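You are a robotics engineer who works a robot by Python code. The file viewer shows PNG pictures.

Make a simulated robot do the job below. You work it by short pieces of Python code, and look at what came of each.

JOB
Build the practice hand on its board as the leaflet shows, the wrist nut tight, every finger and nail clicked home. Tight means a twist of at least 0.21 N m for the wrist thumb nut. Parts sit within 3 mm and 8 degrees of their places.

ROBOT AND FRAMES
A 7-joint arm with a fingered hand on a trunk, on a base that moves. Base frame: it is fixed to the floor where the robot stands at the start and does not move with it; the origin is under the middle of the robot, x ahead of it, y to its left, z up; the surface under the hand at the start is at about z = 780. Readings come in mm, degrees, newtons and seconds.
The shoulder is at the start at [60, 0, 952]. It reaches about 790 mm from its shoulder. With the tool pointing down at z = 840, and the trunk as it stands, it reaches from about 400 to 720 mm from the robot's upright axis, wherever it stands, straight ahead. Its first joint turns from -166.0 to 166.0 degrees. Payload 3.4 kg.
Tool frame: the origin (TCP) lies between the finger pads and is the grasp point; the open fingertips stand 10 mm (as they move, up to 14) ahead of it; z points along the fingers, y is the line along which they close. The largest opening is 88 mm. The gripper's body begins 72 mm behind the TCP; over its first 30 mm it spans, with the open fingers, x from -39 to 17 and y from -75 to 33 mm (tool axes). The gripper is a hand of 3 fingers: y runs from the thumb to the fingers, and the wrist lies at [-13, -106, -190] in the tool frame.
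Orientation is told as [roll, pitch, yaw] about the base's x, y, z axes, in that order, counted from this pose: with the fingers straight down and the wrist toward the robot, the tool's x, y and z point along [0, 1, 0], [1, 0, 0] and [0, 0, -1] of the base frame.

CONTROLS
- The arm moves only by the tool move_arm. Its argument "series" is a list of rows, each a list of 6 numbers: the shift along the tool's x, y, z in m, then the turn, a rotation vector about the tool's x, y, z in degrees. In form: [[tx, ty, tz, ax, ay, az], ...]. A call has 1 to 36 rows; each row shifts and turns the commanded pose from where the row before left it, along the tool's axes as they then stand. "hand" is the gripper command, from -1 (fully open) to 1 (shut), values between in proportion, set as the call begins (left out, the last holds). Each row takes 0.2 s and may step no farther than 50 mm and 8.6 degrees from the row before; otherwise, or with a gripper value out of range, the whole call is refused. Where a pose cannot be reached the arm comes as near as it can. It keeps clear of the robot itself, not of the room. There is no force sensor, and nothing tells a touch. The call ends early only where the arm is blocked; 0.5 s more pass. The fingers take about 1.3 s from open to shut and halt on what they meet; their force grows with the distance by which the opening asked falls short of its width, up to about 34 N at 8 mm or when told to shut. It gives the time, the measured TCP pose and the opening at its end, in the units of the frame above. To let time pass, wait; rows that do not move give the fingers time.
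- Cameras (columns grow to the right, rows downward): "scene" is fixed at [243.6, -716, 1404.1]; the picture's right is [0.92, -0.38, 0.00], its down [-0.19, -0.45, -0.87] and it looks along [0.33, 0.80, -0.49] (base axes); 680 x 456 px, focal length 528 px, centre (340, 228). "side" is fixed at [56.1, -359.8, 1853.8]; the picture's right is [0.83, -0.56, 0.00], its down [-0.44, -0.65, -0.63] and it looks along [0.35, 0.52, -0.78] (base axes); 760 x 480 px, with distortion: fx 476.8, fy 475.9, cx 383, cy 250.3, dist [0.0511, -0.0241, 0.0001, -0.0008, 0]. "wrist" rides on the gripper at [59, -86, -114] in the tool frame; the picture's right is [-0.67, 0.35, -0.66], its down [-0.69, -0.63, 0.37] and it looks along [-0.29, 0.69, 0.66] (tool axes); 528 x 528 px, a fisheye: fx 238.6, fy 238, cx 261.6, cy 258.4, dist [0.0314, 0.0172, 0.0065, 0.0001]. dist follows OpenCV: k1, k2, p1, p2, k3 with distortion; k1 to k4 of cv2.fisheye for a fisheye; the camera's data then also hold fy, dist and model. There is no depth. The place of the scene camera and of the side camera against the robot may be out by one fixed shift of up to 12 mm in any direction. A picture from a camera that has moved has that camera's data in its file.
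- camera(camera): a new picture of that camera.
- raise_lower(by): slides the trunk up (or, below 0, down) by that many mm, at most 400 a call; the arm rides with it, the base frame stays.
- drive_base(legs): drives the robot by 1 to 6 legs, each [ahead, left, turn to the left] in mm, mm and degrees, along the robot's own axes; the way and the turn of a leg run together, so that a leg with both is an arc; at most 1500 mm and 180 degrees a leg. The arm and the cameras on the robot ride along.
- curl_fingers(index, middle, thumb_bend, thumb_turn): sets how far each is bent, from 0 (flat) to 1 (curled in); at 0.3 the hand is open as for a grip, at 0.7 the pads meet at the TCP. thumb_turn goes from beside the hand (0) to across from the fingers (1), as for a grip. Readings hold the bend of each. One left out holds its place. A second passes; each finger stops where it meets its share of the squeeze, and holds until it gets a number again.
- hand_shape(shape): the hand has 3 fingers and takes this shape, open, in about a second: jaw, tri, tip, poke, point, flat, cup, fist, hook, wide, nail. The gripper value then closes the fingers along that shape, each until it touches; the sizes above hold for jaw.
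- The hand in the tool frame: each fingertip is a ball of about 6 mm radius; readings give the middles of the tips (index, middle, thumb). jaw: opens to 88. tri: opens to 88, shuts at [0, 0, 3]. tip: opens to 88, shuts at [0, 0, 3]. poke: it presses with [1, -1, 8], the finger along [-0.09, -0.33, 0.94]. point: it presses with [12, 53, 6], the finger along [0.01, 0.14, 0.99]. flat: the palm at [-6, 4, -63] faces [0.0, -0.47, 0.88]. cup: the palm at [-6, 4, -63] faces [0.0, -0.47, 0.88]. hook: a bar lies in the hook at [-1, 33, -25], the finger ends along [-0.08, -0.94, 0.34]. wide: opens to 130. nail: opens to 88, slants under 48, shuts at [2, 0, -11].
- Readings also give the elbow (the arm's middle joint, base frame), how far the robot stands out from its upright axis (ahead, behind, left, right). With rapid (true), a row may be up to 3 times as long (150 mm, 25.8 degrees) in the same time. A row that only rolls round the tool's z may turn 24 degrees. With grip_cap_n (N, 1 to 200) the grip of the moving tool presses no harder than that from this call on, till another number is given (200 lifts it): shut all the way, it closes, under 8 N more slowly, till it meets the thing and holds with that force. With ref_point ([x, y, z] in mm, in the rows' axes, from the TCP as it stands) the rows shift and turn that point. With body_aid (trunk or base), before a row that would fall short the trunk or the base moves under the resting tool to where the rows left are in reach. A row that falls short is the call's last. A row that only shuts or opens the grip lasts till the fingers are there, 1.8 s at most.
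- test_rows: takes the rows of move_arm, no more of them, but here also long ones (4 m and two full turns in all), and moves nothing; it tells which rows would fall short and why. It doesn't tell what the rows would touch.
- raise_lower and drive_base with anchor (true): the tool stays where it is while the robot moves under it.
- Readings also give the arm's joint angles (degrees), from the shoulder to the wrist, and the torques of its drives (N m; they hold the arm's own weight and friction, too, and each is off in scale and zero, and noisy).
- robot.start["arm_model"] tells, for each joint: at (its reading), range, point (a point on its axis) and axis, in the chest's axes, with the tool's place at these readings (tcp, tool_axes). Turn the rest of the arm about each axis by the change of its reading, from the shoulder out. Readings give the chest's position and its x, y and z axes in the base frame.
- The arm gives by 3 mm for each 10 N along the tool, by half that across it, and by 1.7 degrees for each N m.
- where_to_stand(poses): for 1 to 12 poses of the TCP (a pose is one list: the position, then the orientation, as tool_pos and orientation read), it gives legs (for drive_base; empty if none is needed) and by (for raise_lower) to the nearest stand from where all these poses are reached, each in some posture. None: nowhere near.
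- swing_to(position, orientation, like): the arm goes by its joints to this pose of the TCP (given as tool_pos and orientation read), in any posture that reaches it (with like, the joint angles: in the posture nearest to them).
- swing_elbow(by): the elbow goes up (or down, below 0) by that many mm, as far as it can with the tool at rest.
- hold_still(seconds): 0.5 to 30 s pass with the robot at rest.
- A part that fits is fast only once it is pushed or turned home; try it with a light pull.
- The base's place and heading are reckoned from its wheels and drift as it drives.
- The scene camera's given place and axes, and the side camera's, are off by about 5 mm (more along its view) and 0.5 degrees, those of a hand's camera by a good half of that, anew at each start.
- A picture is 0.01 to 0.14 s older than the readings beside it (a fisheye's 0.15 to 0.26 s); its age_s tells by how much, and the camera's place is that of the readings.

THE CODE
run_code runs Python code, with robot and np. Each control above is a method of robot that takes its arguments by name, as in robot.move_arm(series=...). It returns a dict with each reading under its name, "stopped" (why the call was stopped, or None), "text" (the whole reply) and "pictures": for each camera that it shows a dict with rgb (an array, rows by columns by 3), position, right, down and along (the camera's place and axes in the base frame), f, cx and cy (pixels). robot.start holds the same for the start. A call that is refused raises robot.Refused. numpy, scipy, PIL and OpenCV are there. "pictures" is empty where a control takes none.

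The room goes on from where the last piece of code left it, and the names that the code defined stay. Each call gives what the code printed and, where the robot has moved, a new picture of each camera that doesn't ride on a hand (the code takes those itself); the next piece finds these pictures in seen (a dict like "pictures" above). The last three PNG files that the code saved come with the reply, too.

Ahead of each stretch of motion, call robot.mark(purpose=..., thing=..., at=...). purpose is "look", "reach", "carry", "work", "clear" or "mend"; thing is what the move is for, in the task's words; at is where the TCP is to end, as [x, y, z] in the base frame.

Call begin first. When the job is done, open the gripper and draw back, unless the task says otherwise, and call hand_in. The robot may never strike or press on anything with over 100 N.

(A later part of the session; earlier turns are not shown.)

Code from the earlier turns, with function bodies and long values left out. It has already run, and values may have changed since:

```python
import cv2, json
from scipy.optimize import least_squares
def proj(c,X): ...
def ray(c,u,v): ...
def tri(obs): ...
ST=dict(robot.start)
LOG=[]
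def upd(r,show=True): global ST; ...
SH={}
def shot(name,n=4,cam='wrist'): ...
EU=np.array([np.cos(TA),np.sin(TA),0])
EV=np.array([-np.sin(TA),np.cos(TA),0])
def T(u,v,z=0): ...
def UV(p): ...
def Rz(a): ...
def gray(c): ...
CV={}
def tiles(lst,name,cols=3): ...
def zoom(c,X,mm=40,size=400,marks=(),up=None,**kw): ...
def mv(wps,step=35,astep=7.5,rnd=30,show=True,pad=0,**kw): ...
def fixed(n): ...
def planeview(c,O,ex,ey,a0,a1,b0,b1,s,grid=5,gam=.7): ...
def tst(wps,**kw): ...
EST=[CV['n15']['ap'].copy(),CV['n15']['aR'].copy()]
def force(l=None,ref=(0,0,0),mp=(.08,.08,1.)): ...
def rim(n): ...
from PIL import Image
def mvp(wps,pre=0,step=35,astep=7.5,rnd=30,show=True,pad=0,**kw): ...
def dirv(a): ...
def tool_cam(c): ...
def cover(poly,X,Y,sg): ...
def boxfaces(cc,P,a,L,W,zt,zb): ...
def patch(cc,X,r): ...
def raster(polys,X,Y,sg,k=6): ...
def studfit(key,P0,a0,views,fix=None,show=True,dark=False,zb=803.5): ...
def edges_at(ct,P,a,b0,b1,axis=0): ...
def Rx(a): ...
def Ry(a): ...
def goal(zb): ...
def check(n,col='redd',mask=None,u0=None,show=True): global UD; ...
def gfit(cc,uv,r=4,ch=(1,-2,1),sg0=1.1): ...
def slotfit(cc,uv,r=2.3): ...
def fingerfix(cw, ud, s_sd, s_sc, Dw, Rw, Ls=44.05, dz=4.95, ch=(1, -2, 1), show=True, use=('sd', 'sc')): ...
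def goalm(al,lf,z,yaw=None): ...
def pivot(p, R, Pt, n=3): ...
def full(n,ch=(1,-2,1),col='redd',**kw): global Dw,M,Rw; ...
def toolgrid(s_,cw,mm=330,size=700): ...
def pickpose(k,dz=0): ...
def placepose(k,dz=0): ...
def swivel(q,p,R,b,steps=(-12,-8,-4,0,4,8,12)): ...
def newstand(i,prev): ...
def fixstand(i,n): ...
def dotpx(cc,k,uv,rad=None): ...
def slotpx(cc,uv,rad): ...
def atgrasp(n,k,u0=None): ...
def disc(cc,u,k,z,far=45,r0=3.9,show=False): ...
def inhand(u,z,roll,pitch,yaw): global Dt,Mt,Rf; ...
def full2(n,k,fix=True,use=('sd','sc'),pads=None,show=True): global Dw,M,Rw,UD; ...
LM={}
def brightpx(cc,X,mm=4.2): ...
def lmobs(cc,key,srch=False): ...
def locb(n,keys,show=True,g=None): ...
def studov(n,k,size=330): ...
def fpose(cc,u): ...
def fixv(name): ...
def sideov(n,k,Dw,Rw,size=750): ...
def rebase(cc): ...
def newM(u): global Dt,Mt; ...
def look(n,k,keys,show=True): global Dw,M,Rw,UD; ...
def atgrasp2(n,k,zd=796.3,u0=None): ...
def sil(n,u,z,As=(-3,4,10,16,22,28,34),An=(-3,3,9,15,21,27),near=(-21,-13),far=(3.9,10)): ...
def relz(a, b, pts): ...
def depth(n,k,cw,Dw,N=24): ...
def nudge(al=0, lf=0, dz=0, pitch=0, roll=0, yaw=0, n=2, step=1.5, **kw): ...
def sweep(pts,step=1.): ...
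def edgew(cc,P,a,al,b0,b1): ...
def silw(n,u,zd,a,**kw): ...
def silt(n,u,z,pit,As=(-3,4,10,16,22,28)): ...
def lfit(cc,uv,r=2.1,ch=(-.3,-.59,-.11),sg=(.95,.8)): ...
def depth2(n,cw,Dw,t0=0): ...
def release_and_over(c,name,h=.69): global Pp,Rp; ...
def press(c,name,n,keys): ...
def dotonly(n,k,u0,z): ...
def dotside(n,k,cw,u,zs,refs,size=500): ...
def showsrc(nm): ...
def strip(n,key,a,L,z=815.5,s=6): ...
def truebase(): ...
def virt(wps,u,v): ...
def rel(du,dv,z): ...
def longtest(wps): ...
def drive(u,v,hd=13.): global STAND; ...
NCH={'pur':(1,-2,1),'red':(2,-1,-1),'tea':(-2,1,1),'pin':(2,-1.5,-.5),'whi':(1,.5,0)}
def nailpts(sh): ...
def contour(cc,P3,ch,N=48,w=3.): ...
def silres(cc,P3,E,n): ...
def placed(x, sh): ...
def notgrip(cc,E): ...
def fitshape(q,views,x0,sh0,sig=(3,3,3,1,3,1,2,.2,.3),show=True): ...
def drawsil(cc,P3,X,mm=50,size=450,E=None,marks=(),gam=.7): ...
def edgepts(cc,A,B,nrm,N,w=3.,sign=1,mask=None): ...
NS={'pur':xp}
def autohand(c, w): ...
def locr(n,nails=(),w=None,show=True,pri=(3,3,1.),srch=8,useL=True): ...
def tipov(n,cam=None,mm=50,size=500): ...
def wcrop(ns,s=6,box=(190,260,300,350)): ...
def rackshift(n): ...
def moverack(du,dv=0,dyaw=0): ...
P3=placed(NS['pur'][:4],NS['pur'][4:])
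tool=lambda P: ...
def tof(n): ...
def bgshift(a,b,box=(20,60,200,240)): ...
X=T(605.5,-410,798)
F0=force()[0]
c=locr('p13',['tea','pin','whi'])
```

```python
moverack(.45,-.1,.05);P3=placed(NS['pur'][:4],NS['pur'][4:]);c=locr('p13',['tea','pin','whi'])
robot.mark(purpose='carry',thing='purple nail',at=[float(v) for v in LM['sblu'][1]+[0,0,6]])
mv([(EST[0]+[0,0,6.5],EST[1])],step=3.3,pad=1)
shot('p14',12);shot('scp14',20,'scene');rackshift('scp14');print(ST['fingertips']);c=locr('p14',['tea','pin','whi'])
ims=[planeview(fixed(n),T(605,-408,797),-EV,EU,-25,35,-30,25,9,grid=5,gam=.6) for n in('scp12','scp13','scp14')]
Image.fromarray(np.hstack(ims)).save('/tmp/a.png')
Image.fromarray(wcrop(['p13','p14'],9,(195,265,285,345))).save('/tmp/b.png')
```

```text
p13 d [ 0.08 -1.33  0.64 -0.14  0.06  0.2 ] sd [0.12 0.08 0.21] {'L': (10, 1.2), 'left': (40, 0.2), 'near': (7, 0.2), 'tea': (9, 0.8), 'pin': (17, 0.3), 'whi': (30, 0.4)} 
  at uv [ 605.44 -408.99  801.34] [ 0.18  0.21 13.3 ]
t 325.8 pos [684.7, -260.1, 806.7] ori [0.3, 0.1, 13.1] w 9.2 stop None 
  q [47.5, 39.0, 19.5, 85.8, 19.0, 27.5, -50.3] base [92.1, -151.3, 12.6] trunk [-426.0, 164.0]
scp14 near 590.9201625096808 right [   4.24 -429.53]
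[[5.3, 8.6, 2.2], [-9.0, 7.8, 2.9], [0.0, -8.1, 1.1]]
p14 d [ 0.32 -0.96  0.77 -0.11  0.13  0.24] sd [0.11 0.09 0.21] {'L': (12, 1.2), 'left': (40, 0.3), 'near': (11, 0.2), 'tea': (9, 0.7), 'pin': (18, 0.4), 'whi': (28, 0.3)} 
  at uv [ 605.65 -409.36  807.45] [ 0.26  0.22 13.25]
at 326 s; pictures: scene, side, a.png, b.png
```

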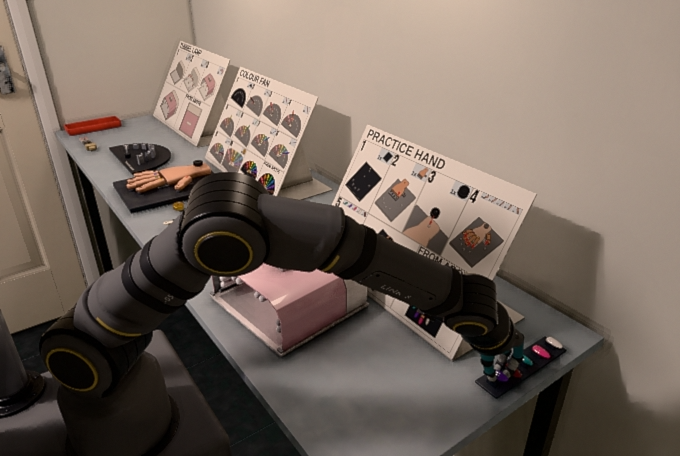

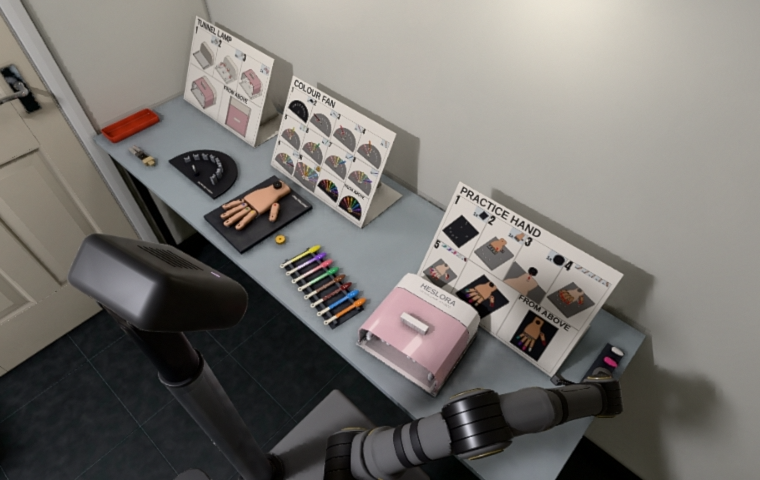

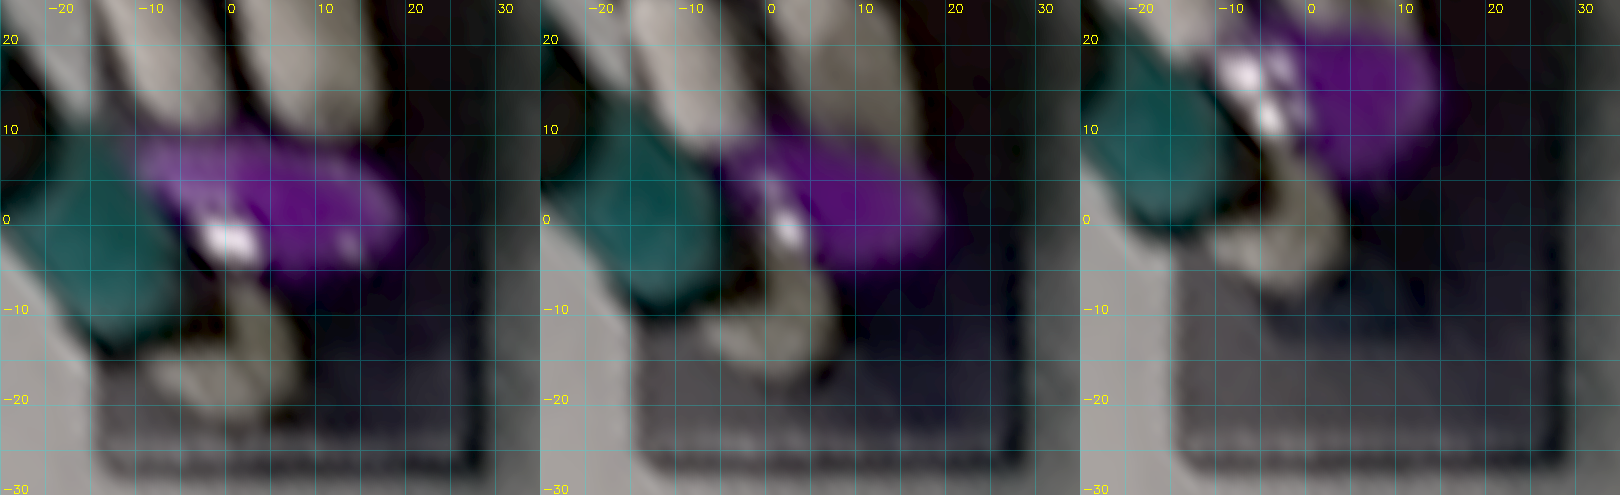

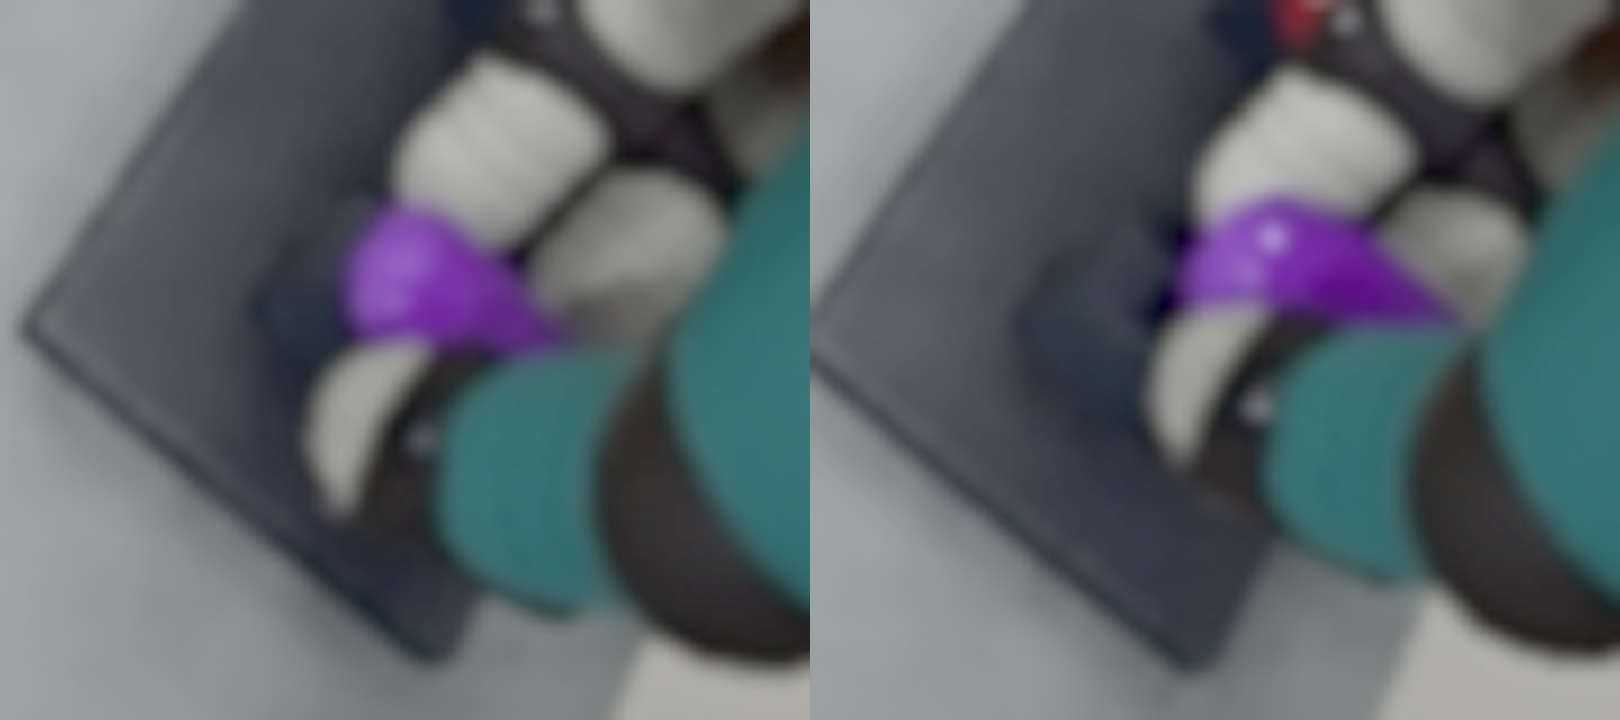

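```python
shot('p14',30);shot('scp14',40,'scene');c=locr('p14',['tea','pin','whi'],show=False);s14=fixed('scp14')
def nail_in(cc,x,sh,peg=8.6):
    # x: peg root in tool frame (x,y,z), roll (far rim up), pitch (tip up), yaw (tip to +y)
    Q=np.array([[-1,0,0],[0,1,0],[0,0,-1.]])@Rz(x[5])@Ry(-x[4])@Rx(x[3])
    Pt=np.array(x[:3])+(nailpts(sh)-[peg,0,0])@Q.T
    return cc['ap']+Pt@cc['aR'].T
def nailcont(cc,P3,q,hand):
    E,n,ct=contour(cc,P3,NCH[q],N=60,w=3 if cc.get('model')=='fisheye' else 2.2);ok=ct>.45*np.percentile(ct,80)
    return E[ok&hand(cc,E)]
X=c['ap']+c['aR']@[-3,0,0]
x0=np.array([.8,1,1.5,20,0,0.])
Pn=nail_in(c,x0,NS['pur'][4:])
tiles([drawsil(c,Pn,X,45,800,gam=.55),drawsil(s14,Pn,X,45,800,gam=.55)],'/tmp/a.png',2)
tiles([tipov('p14',size=700),tipov('p14',s14,size=700)],'/tmp/b.png',2)
```

```text
at 326 s; pictures: a.png, b.png
```

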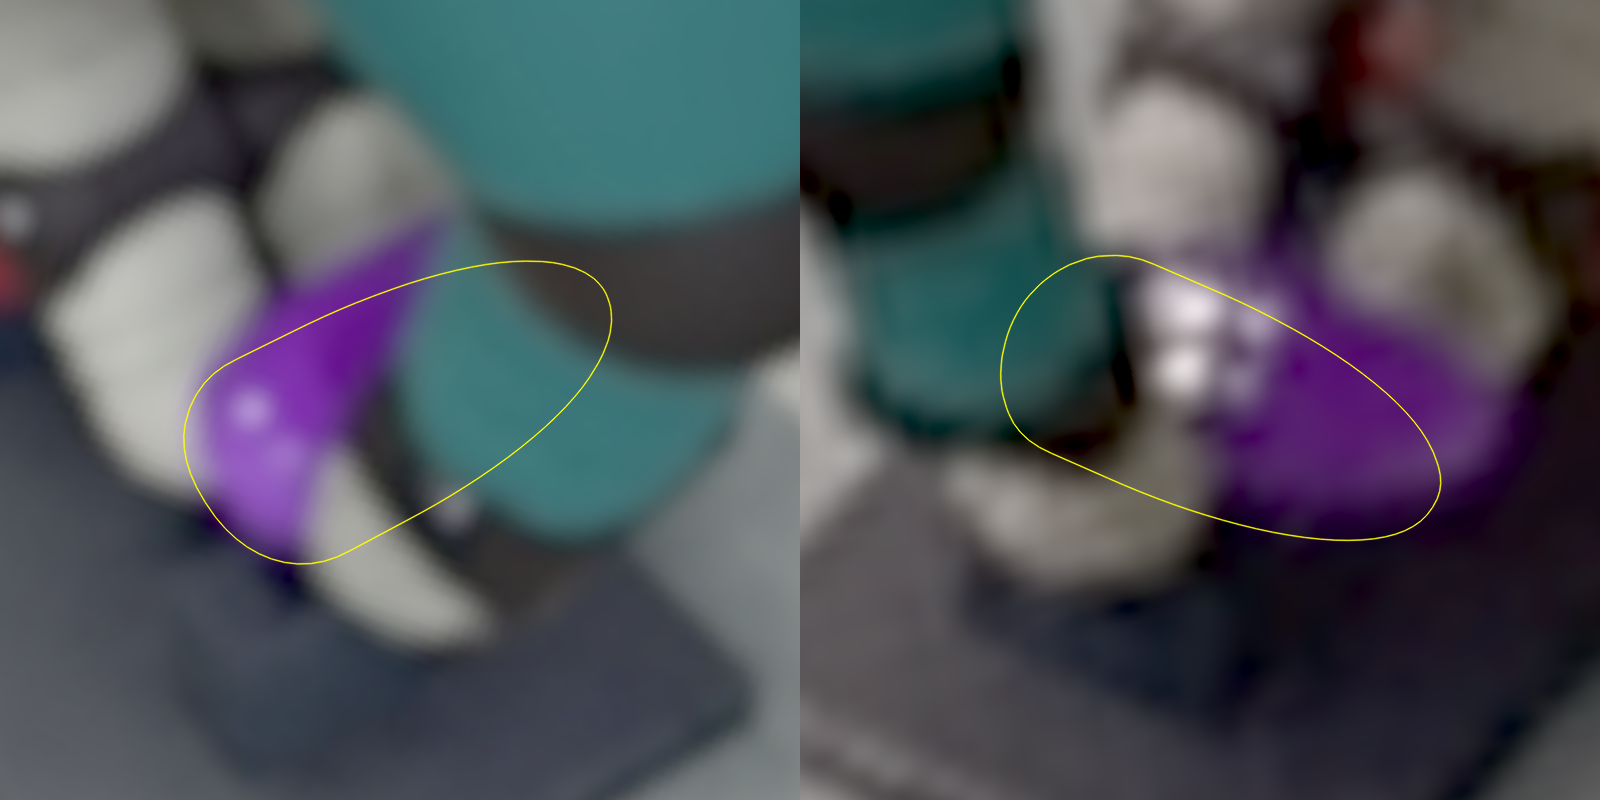

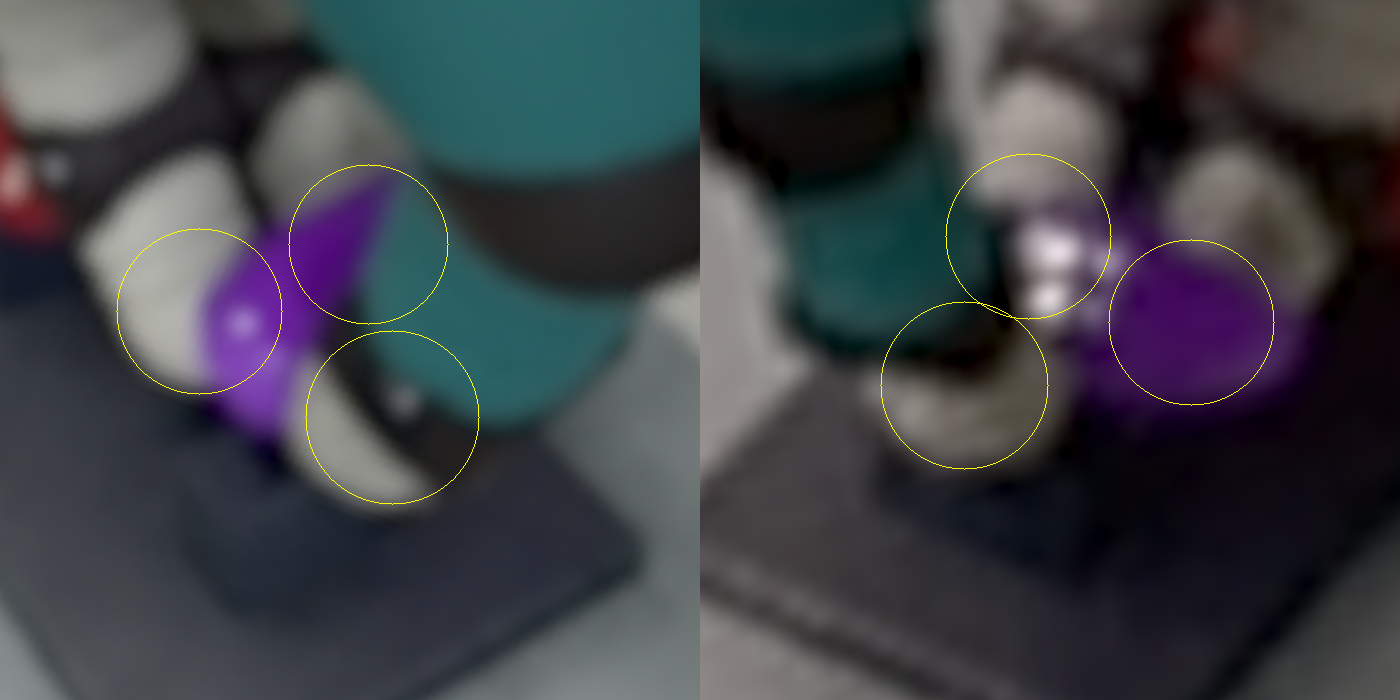

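```python
vW=zoom(c,X,45,800);vS=zoom(s14,X,45,800)
def back(v,cc,pts): return np.array([proj(cc,ray(v,*p)[0]+100*ray(v,*p)[1]) for p in pts])
EW=back(vW,c,[(205,400),(215,360),(245,320),(290,285),(350,256),(430,215),(203,460),(215,500),(250,540),(285,553)])
ES=back(vS,s14,[(a-800,b) for a,b in[(1250,495),(1300,510),(1380,510),(1450,485),(1500,440),(1505,400),(1470,355),(1410,320),(1340,290),(1280,260)]])
sh=NS['pur'][4:]
for r0 in(10,45,70):
    f=lambda x:np.r_[silres(c,nail_in(c,x,sh),EW,None)/.3,silres(s14,nail_in(c,x,sh),ES,None)/.3,(x[3]-r0)/30,x[4]/15,x[5]/15]
    s=least_squares(f,[0,1,0,r0,0,0.]);print(s.x,s.cost,np.sqrt(np.diag(np.linalg.inv(s.jac.T@s.jac))))
    if r0==45: xr=s.x
Pn=nail_in(c,xr,sh)
def nailR(x): return np.array([[-1,0,0],[0,1,0],[0,0,-1.]])@Rz(x[5])@Ry(-x[4])@Rx(x[3])
pegs=[c['ap']+c['aR']@(xr[:3]+nailR(xr)@[a,0,b]) for a in(-3,3) for b in(0,-4)];print([UV(p) for p in pegs])
tiles([drawsil(c,Pn,X,45,800,gam=.5,marks=pegs),drawsil(s14,Pn,X,45,800,gam=.5,marks=pegs)],'/tmp/a.png',2)
Xp=T(606,-408,793)
im=[zoom(k_,Xp,30,700,gain=3.2,gam=.9,sharp=.8)['im'] for k_ in(c,s14)];tiles(im,'/tmp/b.png',2)
```

```text
[ 0.62  4.27  2.43 58.21 -6.   20.96] 14.827354479592547 [0.2  0.39 0.4  4.26 1.8  1.92]
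[ 0.63  4.3   2.43 58.77 -6.11 20.97] 13.622069670233957 [0.2  0.39 0.4  4.24 1.78 1.88]
[ 0.63  4.32  2.42 59.34 -6.14 20.9 ] 13.574308200787685 [0.19 0.39 0.4  4.33 1.75 1.86]
[array([ 608.85, -405.92,  805.35]), array([ 611.95, -404.47,  803.29]), array([ 611.01, -411.48,  804.68]), array([ 614.11, -410.02,  802.61])]
at 326 s; pictures: a.png, b.png
```

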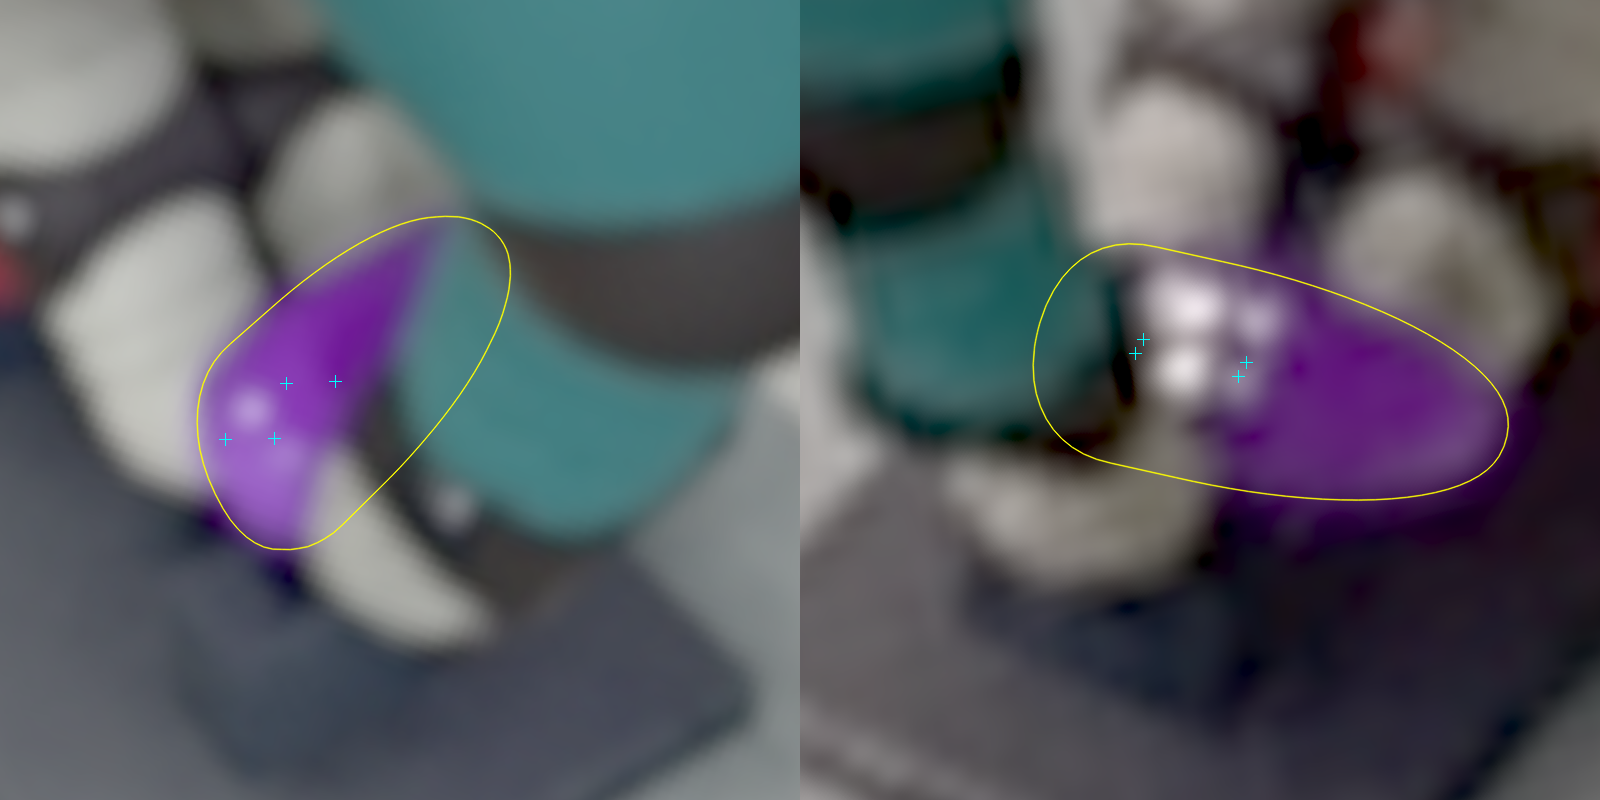

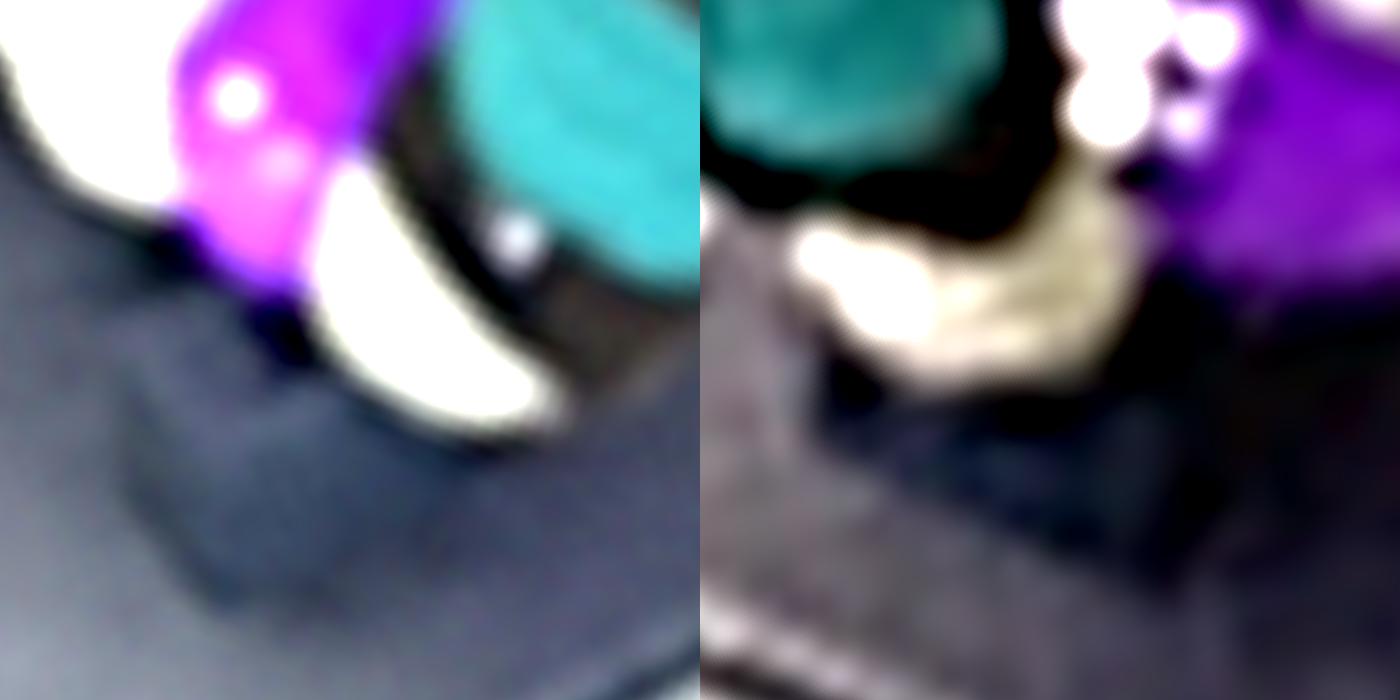

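```python
rebase(c)
Pl=T(520,-360,793.3)
robot.mark(purpose='mend',thing='purple nail',at=[float(v) for v in Pl])
wp=[(EST[0]+[0,0,12],13.3),(T(560,-395,822),13.3),(T(520,-360,815),13.3),(T(520,-360,797),13.3)]
tst(wp,step=22,rnd=12);mv(wp,step=22,rnd=12,pad=1)
shot('p15',12);shot('scp15',20,'scene');c=locr('p15',['red','tea','pin','whi'],w=9);print(ST['fingertips']);F0=force()[0]
X=c['ap']+c['aR']@[-3,0,0];Pn=nail_in(c,xr,sh)
tiles([drawsil(c,Pn,X,45,700,gam=.55),drawsil(fixed('scp15'),Pn,X,45,700,gam=.55)],'/tmp/a.png',2)
```

```text
7 every row is in reach
fingertips at the last pose, as now bent (base frame): [[597.0, -224.0, 793.0], [599.0, -238.0, 793.0], [582.0, -232.0, 795.0]]
t 328.1 pos [588.6, -231.3, 796.2] ori [0.0, -0.3, 13.0] w 6.3 stop None 
  q [64.9, 24.0, 34.2, 115.7, 31.9, 15.7, -65.6] base [92.1, -151.3, 12.6] trunk [-426.0, 164.0]
p15 d [ 0.37 -0.71  0.13 -0.07 -0.06  0.09] sd [0.25 0.29 0.31] {'L': (40, 0.6), 'left': (17, 0.3), 'whi': (21, 0.5)} 
  at uv [ 519.13 -358.56  796.34] [-0.01 -0.35 13.06]
[[4.7, 9.1, 3.7], [-9.0, 9.4, 3.2], [-0.2, -9.1, 1.9]]
at 328 s; pictures: scene, side, a.png
```

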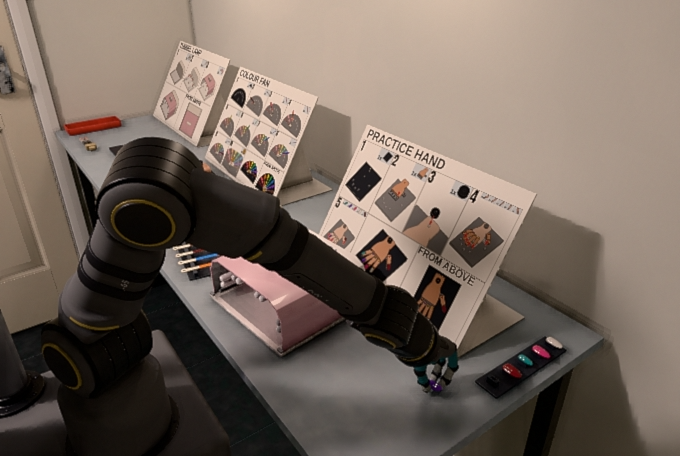

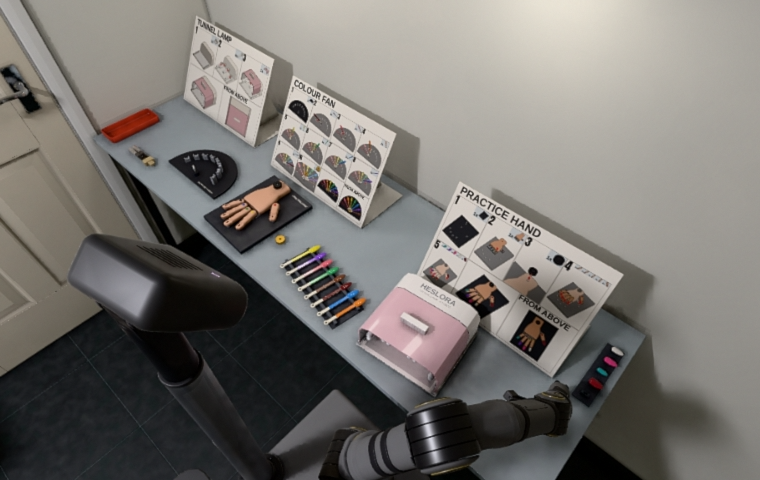

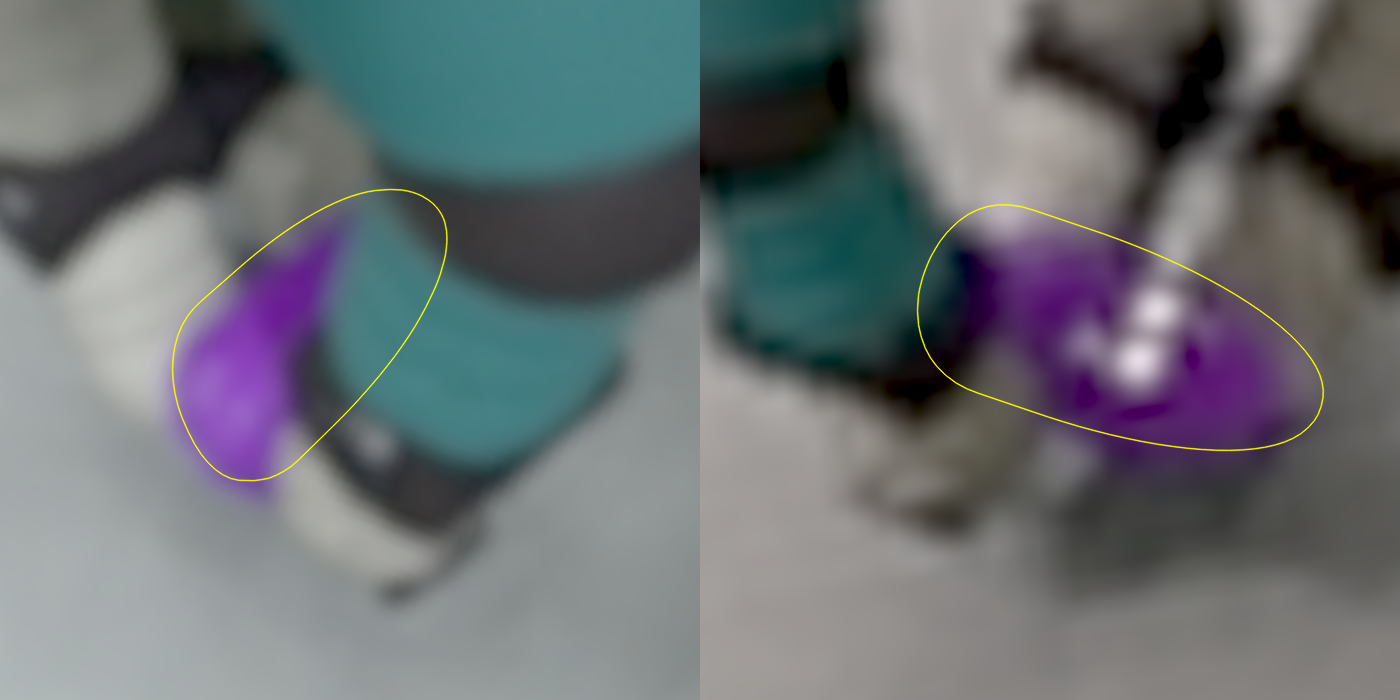

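```python
shot('p15',30);shot('scp15',40,'scene');c=locr('p15',['red','tea','pin','whi'],w=9,show=False);s15=fixed('scp15')
vW=zoom(c,X,45,700);vS=zoom(s15,X,45,700)
EW=back(vW,c,[(172,385),(185,345),(220,305),(270,270),(335,222),(175,425),(200,462),(235,487),(265,495)])
ES=back(vS,s15,[(a-700,b) for a,b in[(1010,238),(1080,235),(1200,285),(1260,325),(1287,375),(1265,430),(1200,460),(1130,462),(1065,425)]])
for r0 in(40,70,95):
    f=lambda x:np.r_[silres(c,nail_in(c,x,sh),EW,None)/.3,silres(s15,nail_in(c,x,sh),ES,None)/.3,(x[3]-r0)/30,x[4]/15,x[5]/15]
    s=least_squares(f,[0,1,3,r0,0,10.]);print(s.x,s.cost,np.sqrt(np.diag(np.linalg.inv(s.jac.T@s.jac))))
    if r0==70: xr=s.x
Pn=nail_in(c,xr,sh);print('lowest',Pn[:,2].min())
tiles([drawsil(c,Pn,X,45,700,gam=.7),drawsil(s15,Pn,X,45,700,gam=.7)],'/tmp/a.png',2)
Xt=c['ap']+c['aR']@[0,-9,5]
tiles([zoom(c,Xt,30,700,gam=1,sharp=1.5)['im'],zoom(s15,Xt,30,700,gam=1)['im']],'/tmp/b.png',2)
```

```text
[-0.41  3.18  3.01 54.49 13.53  7.74] 9.153195404414255 [0.3  0.5  0.51 6.33 3.1  2.11]
[-0.4   3.27  3.03 56.55 13.39  7.83] 9.118898595865613 [0.3  0.44 0.5  4.82 3.12 2.04]
[-0.37  3.27  3.   57.02 13.18  7.9 ] 9.832596086833608 [0.3  0.43 0.49 4.66 3.07 2.02]
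lowest 787.2683596108955
at 328 s; pictures: a.png, b.png
```

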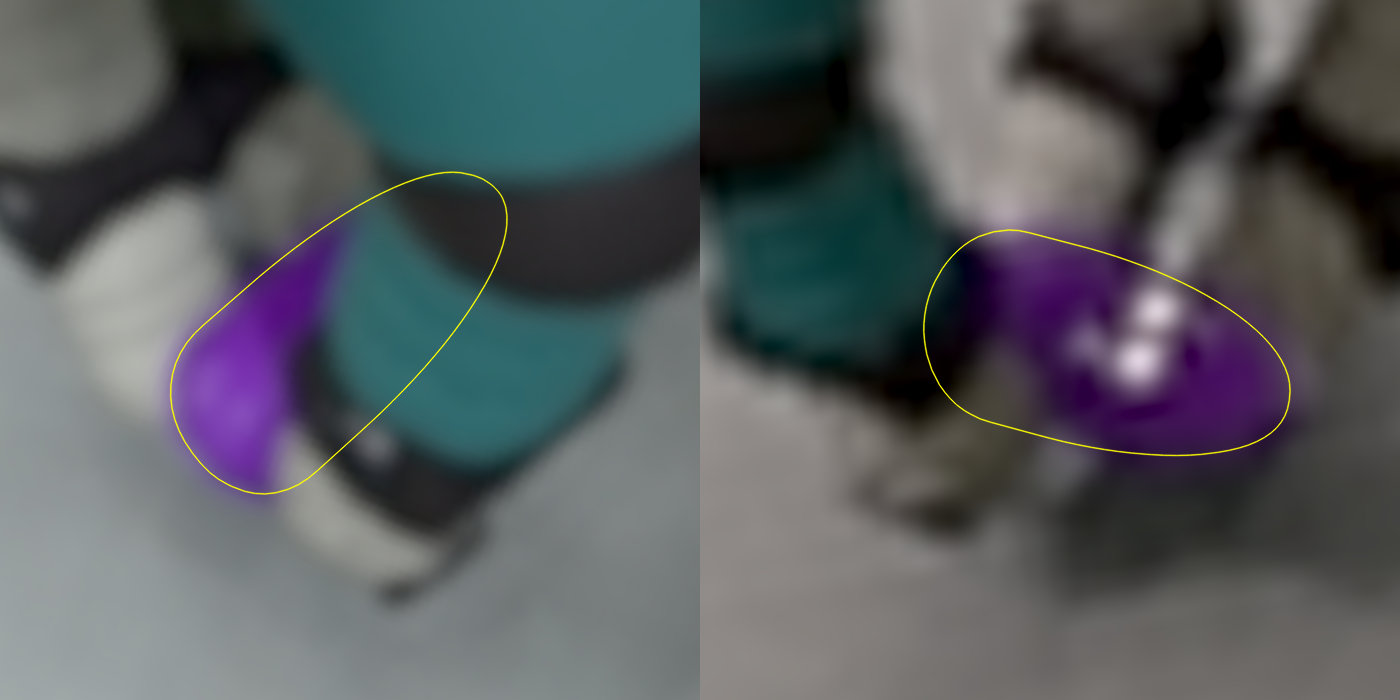

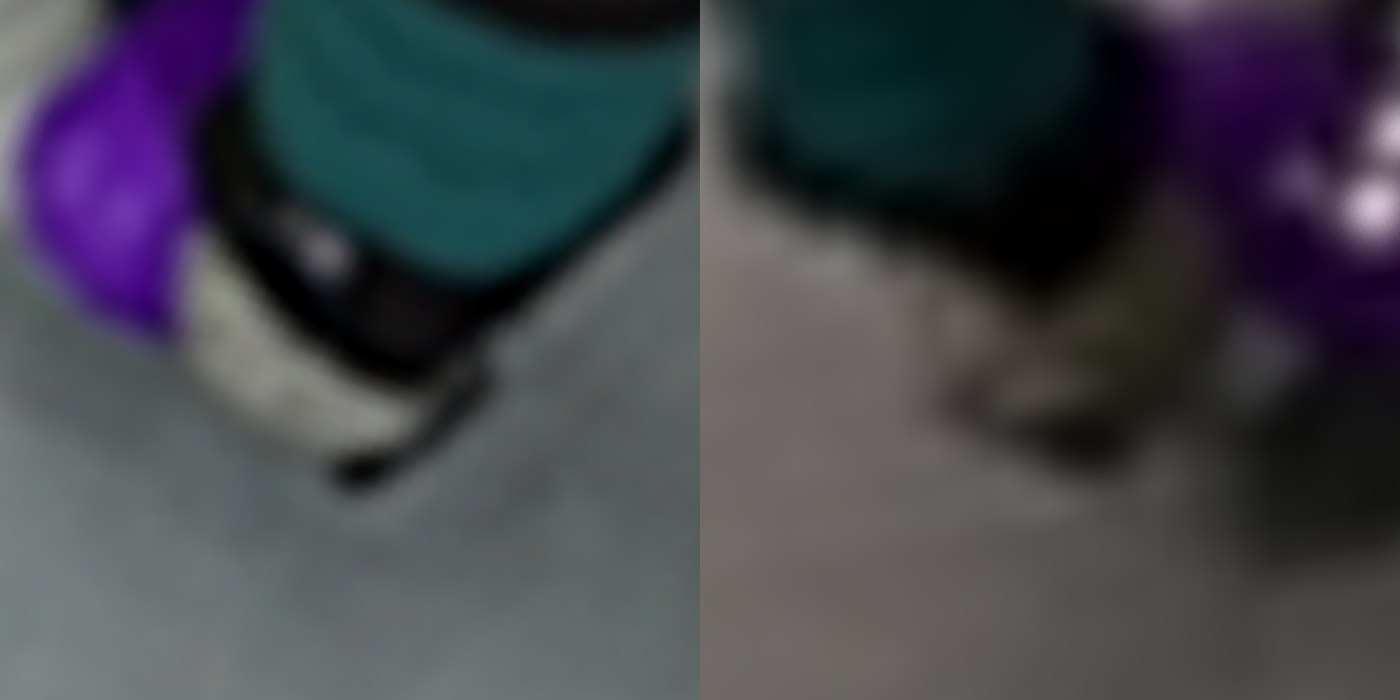

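```python
vW=zoom(c,Xt,30,700);vS=zoom(s15,Xt,30,700);tool=lambda P:c['aR'].T@(P-c['ap'])
P_,e=tri([(vW,352,480),(vS,255,402)]);print('thumb nail corner',tool(P_),e,'ball',SH['p15']['tips'][2])
rebase(c)
mv([(np.r_[EST[0][:2],792.8],EST[1])],step=2)
print((force()[0]-F0)[:3])
robot.mark(purpose='clear',thing='purple nail',at=[float(v) for v in np.r_[EST[0][:2],822]])
mvp([(EST[0]+[0,0,3],EST[1]),(np.r_[EST[0][:2],822],EST[1])],pre=3,step=14,rnd=0,hand=.3,pad=1)
shot('p16',20);shot('scp16',30,'scene');shot('sdp16',30,'side');c=locr('p16',['red','tea','pin','whi'])
X=T(521,-364,785)
tiles([zoom(k_,X,60,600,gam=.8,sharp=.5)['im'] for k_ in(c,fixed('scp16'),fixed('sdp16'))],'/tmp/a.png',3)
```

```text
thumb nail corner [  2.66 -12.53   7.77] [0.4, 0.4] ball [-0.2 -9.1  1.9]
t 329.0 pos [588.6, -232.8, 792.8] ori [0.0, -0.3, 13.0] w 7.0 stop None 
  q [65.0, 24.7, 34.3, 115.6, 31.8, 15.1, -66.0] base [92.0, -151.3, 12.6] trunk [-426.0, 164.0]
[ 0.86  0.04 -0.95]
t 331.5 pos [589.5, -230.8, 821.2] ori [0.0, -0.3, 13.0] w 29.2 stop None 
  q [63.8, 19.8, 32.9, 114.8, 31.1, 19.9, -62.5] base [92.0, -151.3, 12.6] trunk [-426.0, 164.0]
p16 d [ 0.88 -0.98 -0.82 -0.02 -0.04  0.13] sd [0.26 0.25 0.33] {'L': (50, 0.5), 'left': (15, 0.4), 'whi': (9, 0.8)} 
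  at uv [ 519.63 -358.96  820.38] [-0.03 -0.31 13.15]
at 332 s; pictures: scene, side, a.png
```

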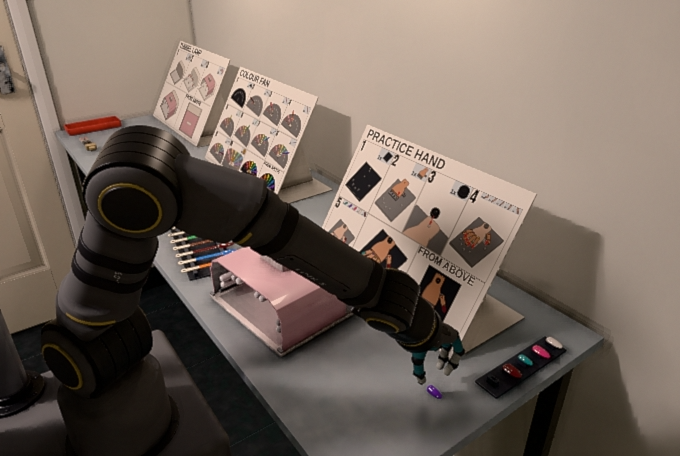

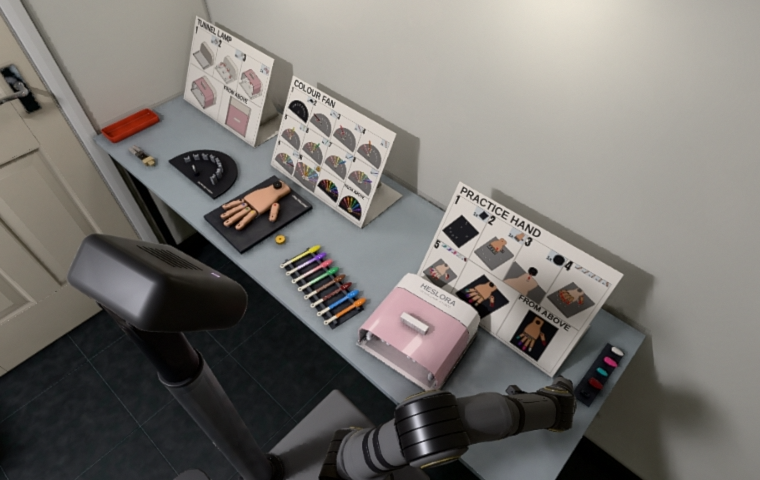

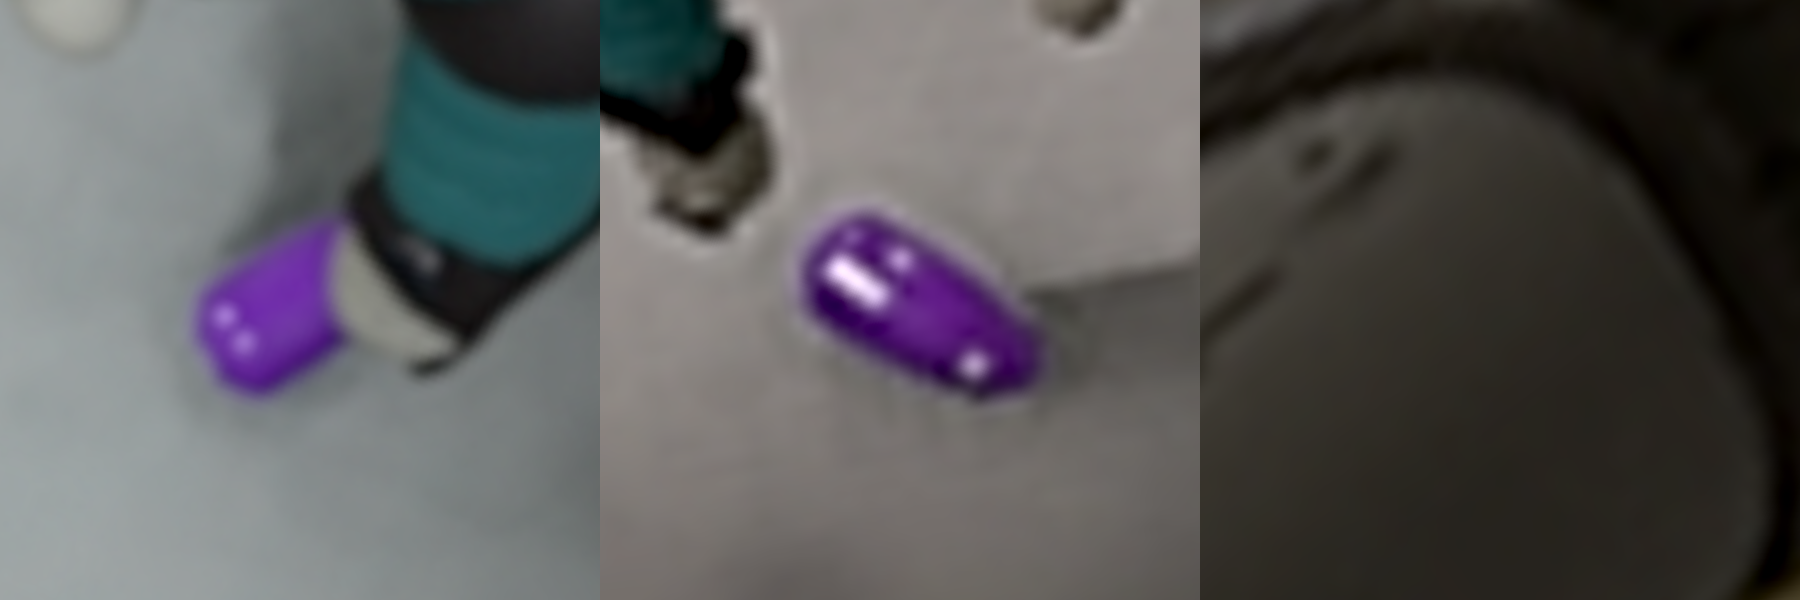

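```python
s16=fixed('scp16');print(SH['p16']['tips']);tool=lambda P:c['aR'].T@(P-c['ap'])
ims=[]
for t in SH['p16']['tips'][[2,0,1]]:
    Xt=c['ap']+c['aR']@t
    for k_ in(c,s16):
        v=zoom(k_,Xt,30,600,gam=.9,sharp=1.2 if k_ is c else 0);r=6*v['f']/np.linalg.norm(Xt-v['position']);cv2.circle(v['im'],(300,300),int(r),(255,255,0),1);ims.append(v['im'])
tiles(ims[0::2]+ims[1::2],'/tmp/a.png',3)
tiles([zoom(k_,T(521,-364,785),40,800,gam=.8,sharp=sh_)['im'] for k_,sh_ in((c,1.2),(s16,0))],'/tmp/b.png',2)
```

```text
[[  5.1  21.4   4. ]
 [ -8.3  21.2   3.2]
 [ -0.5 -22.3   3.3]]
at 332 s; pictures: a.png, b.png
```

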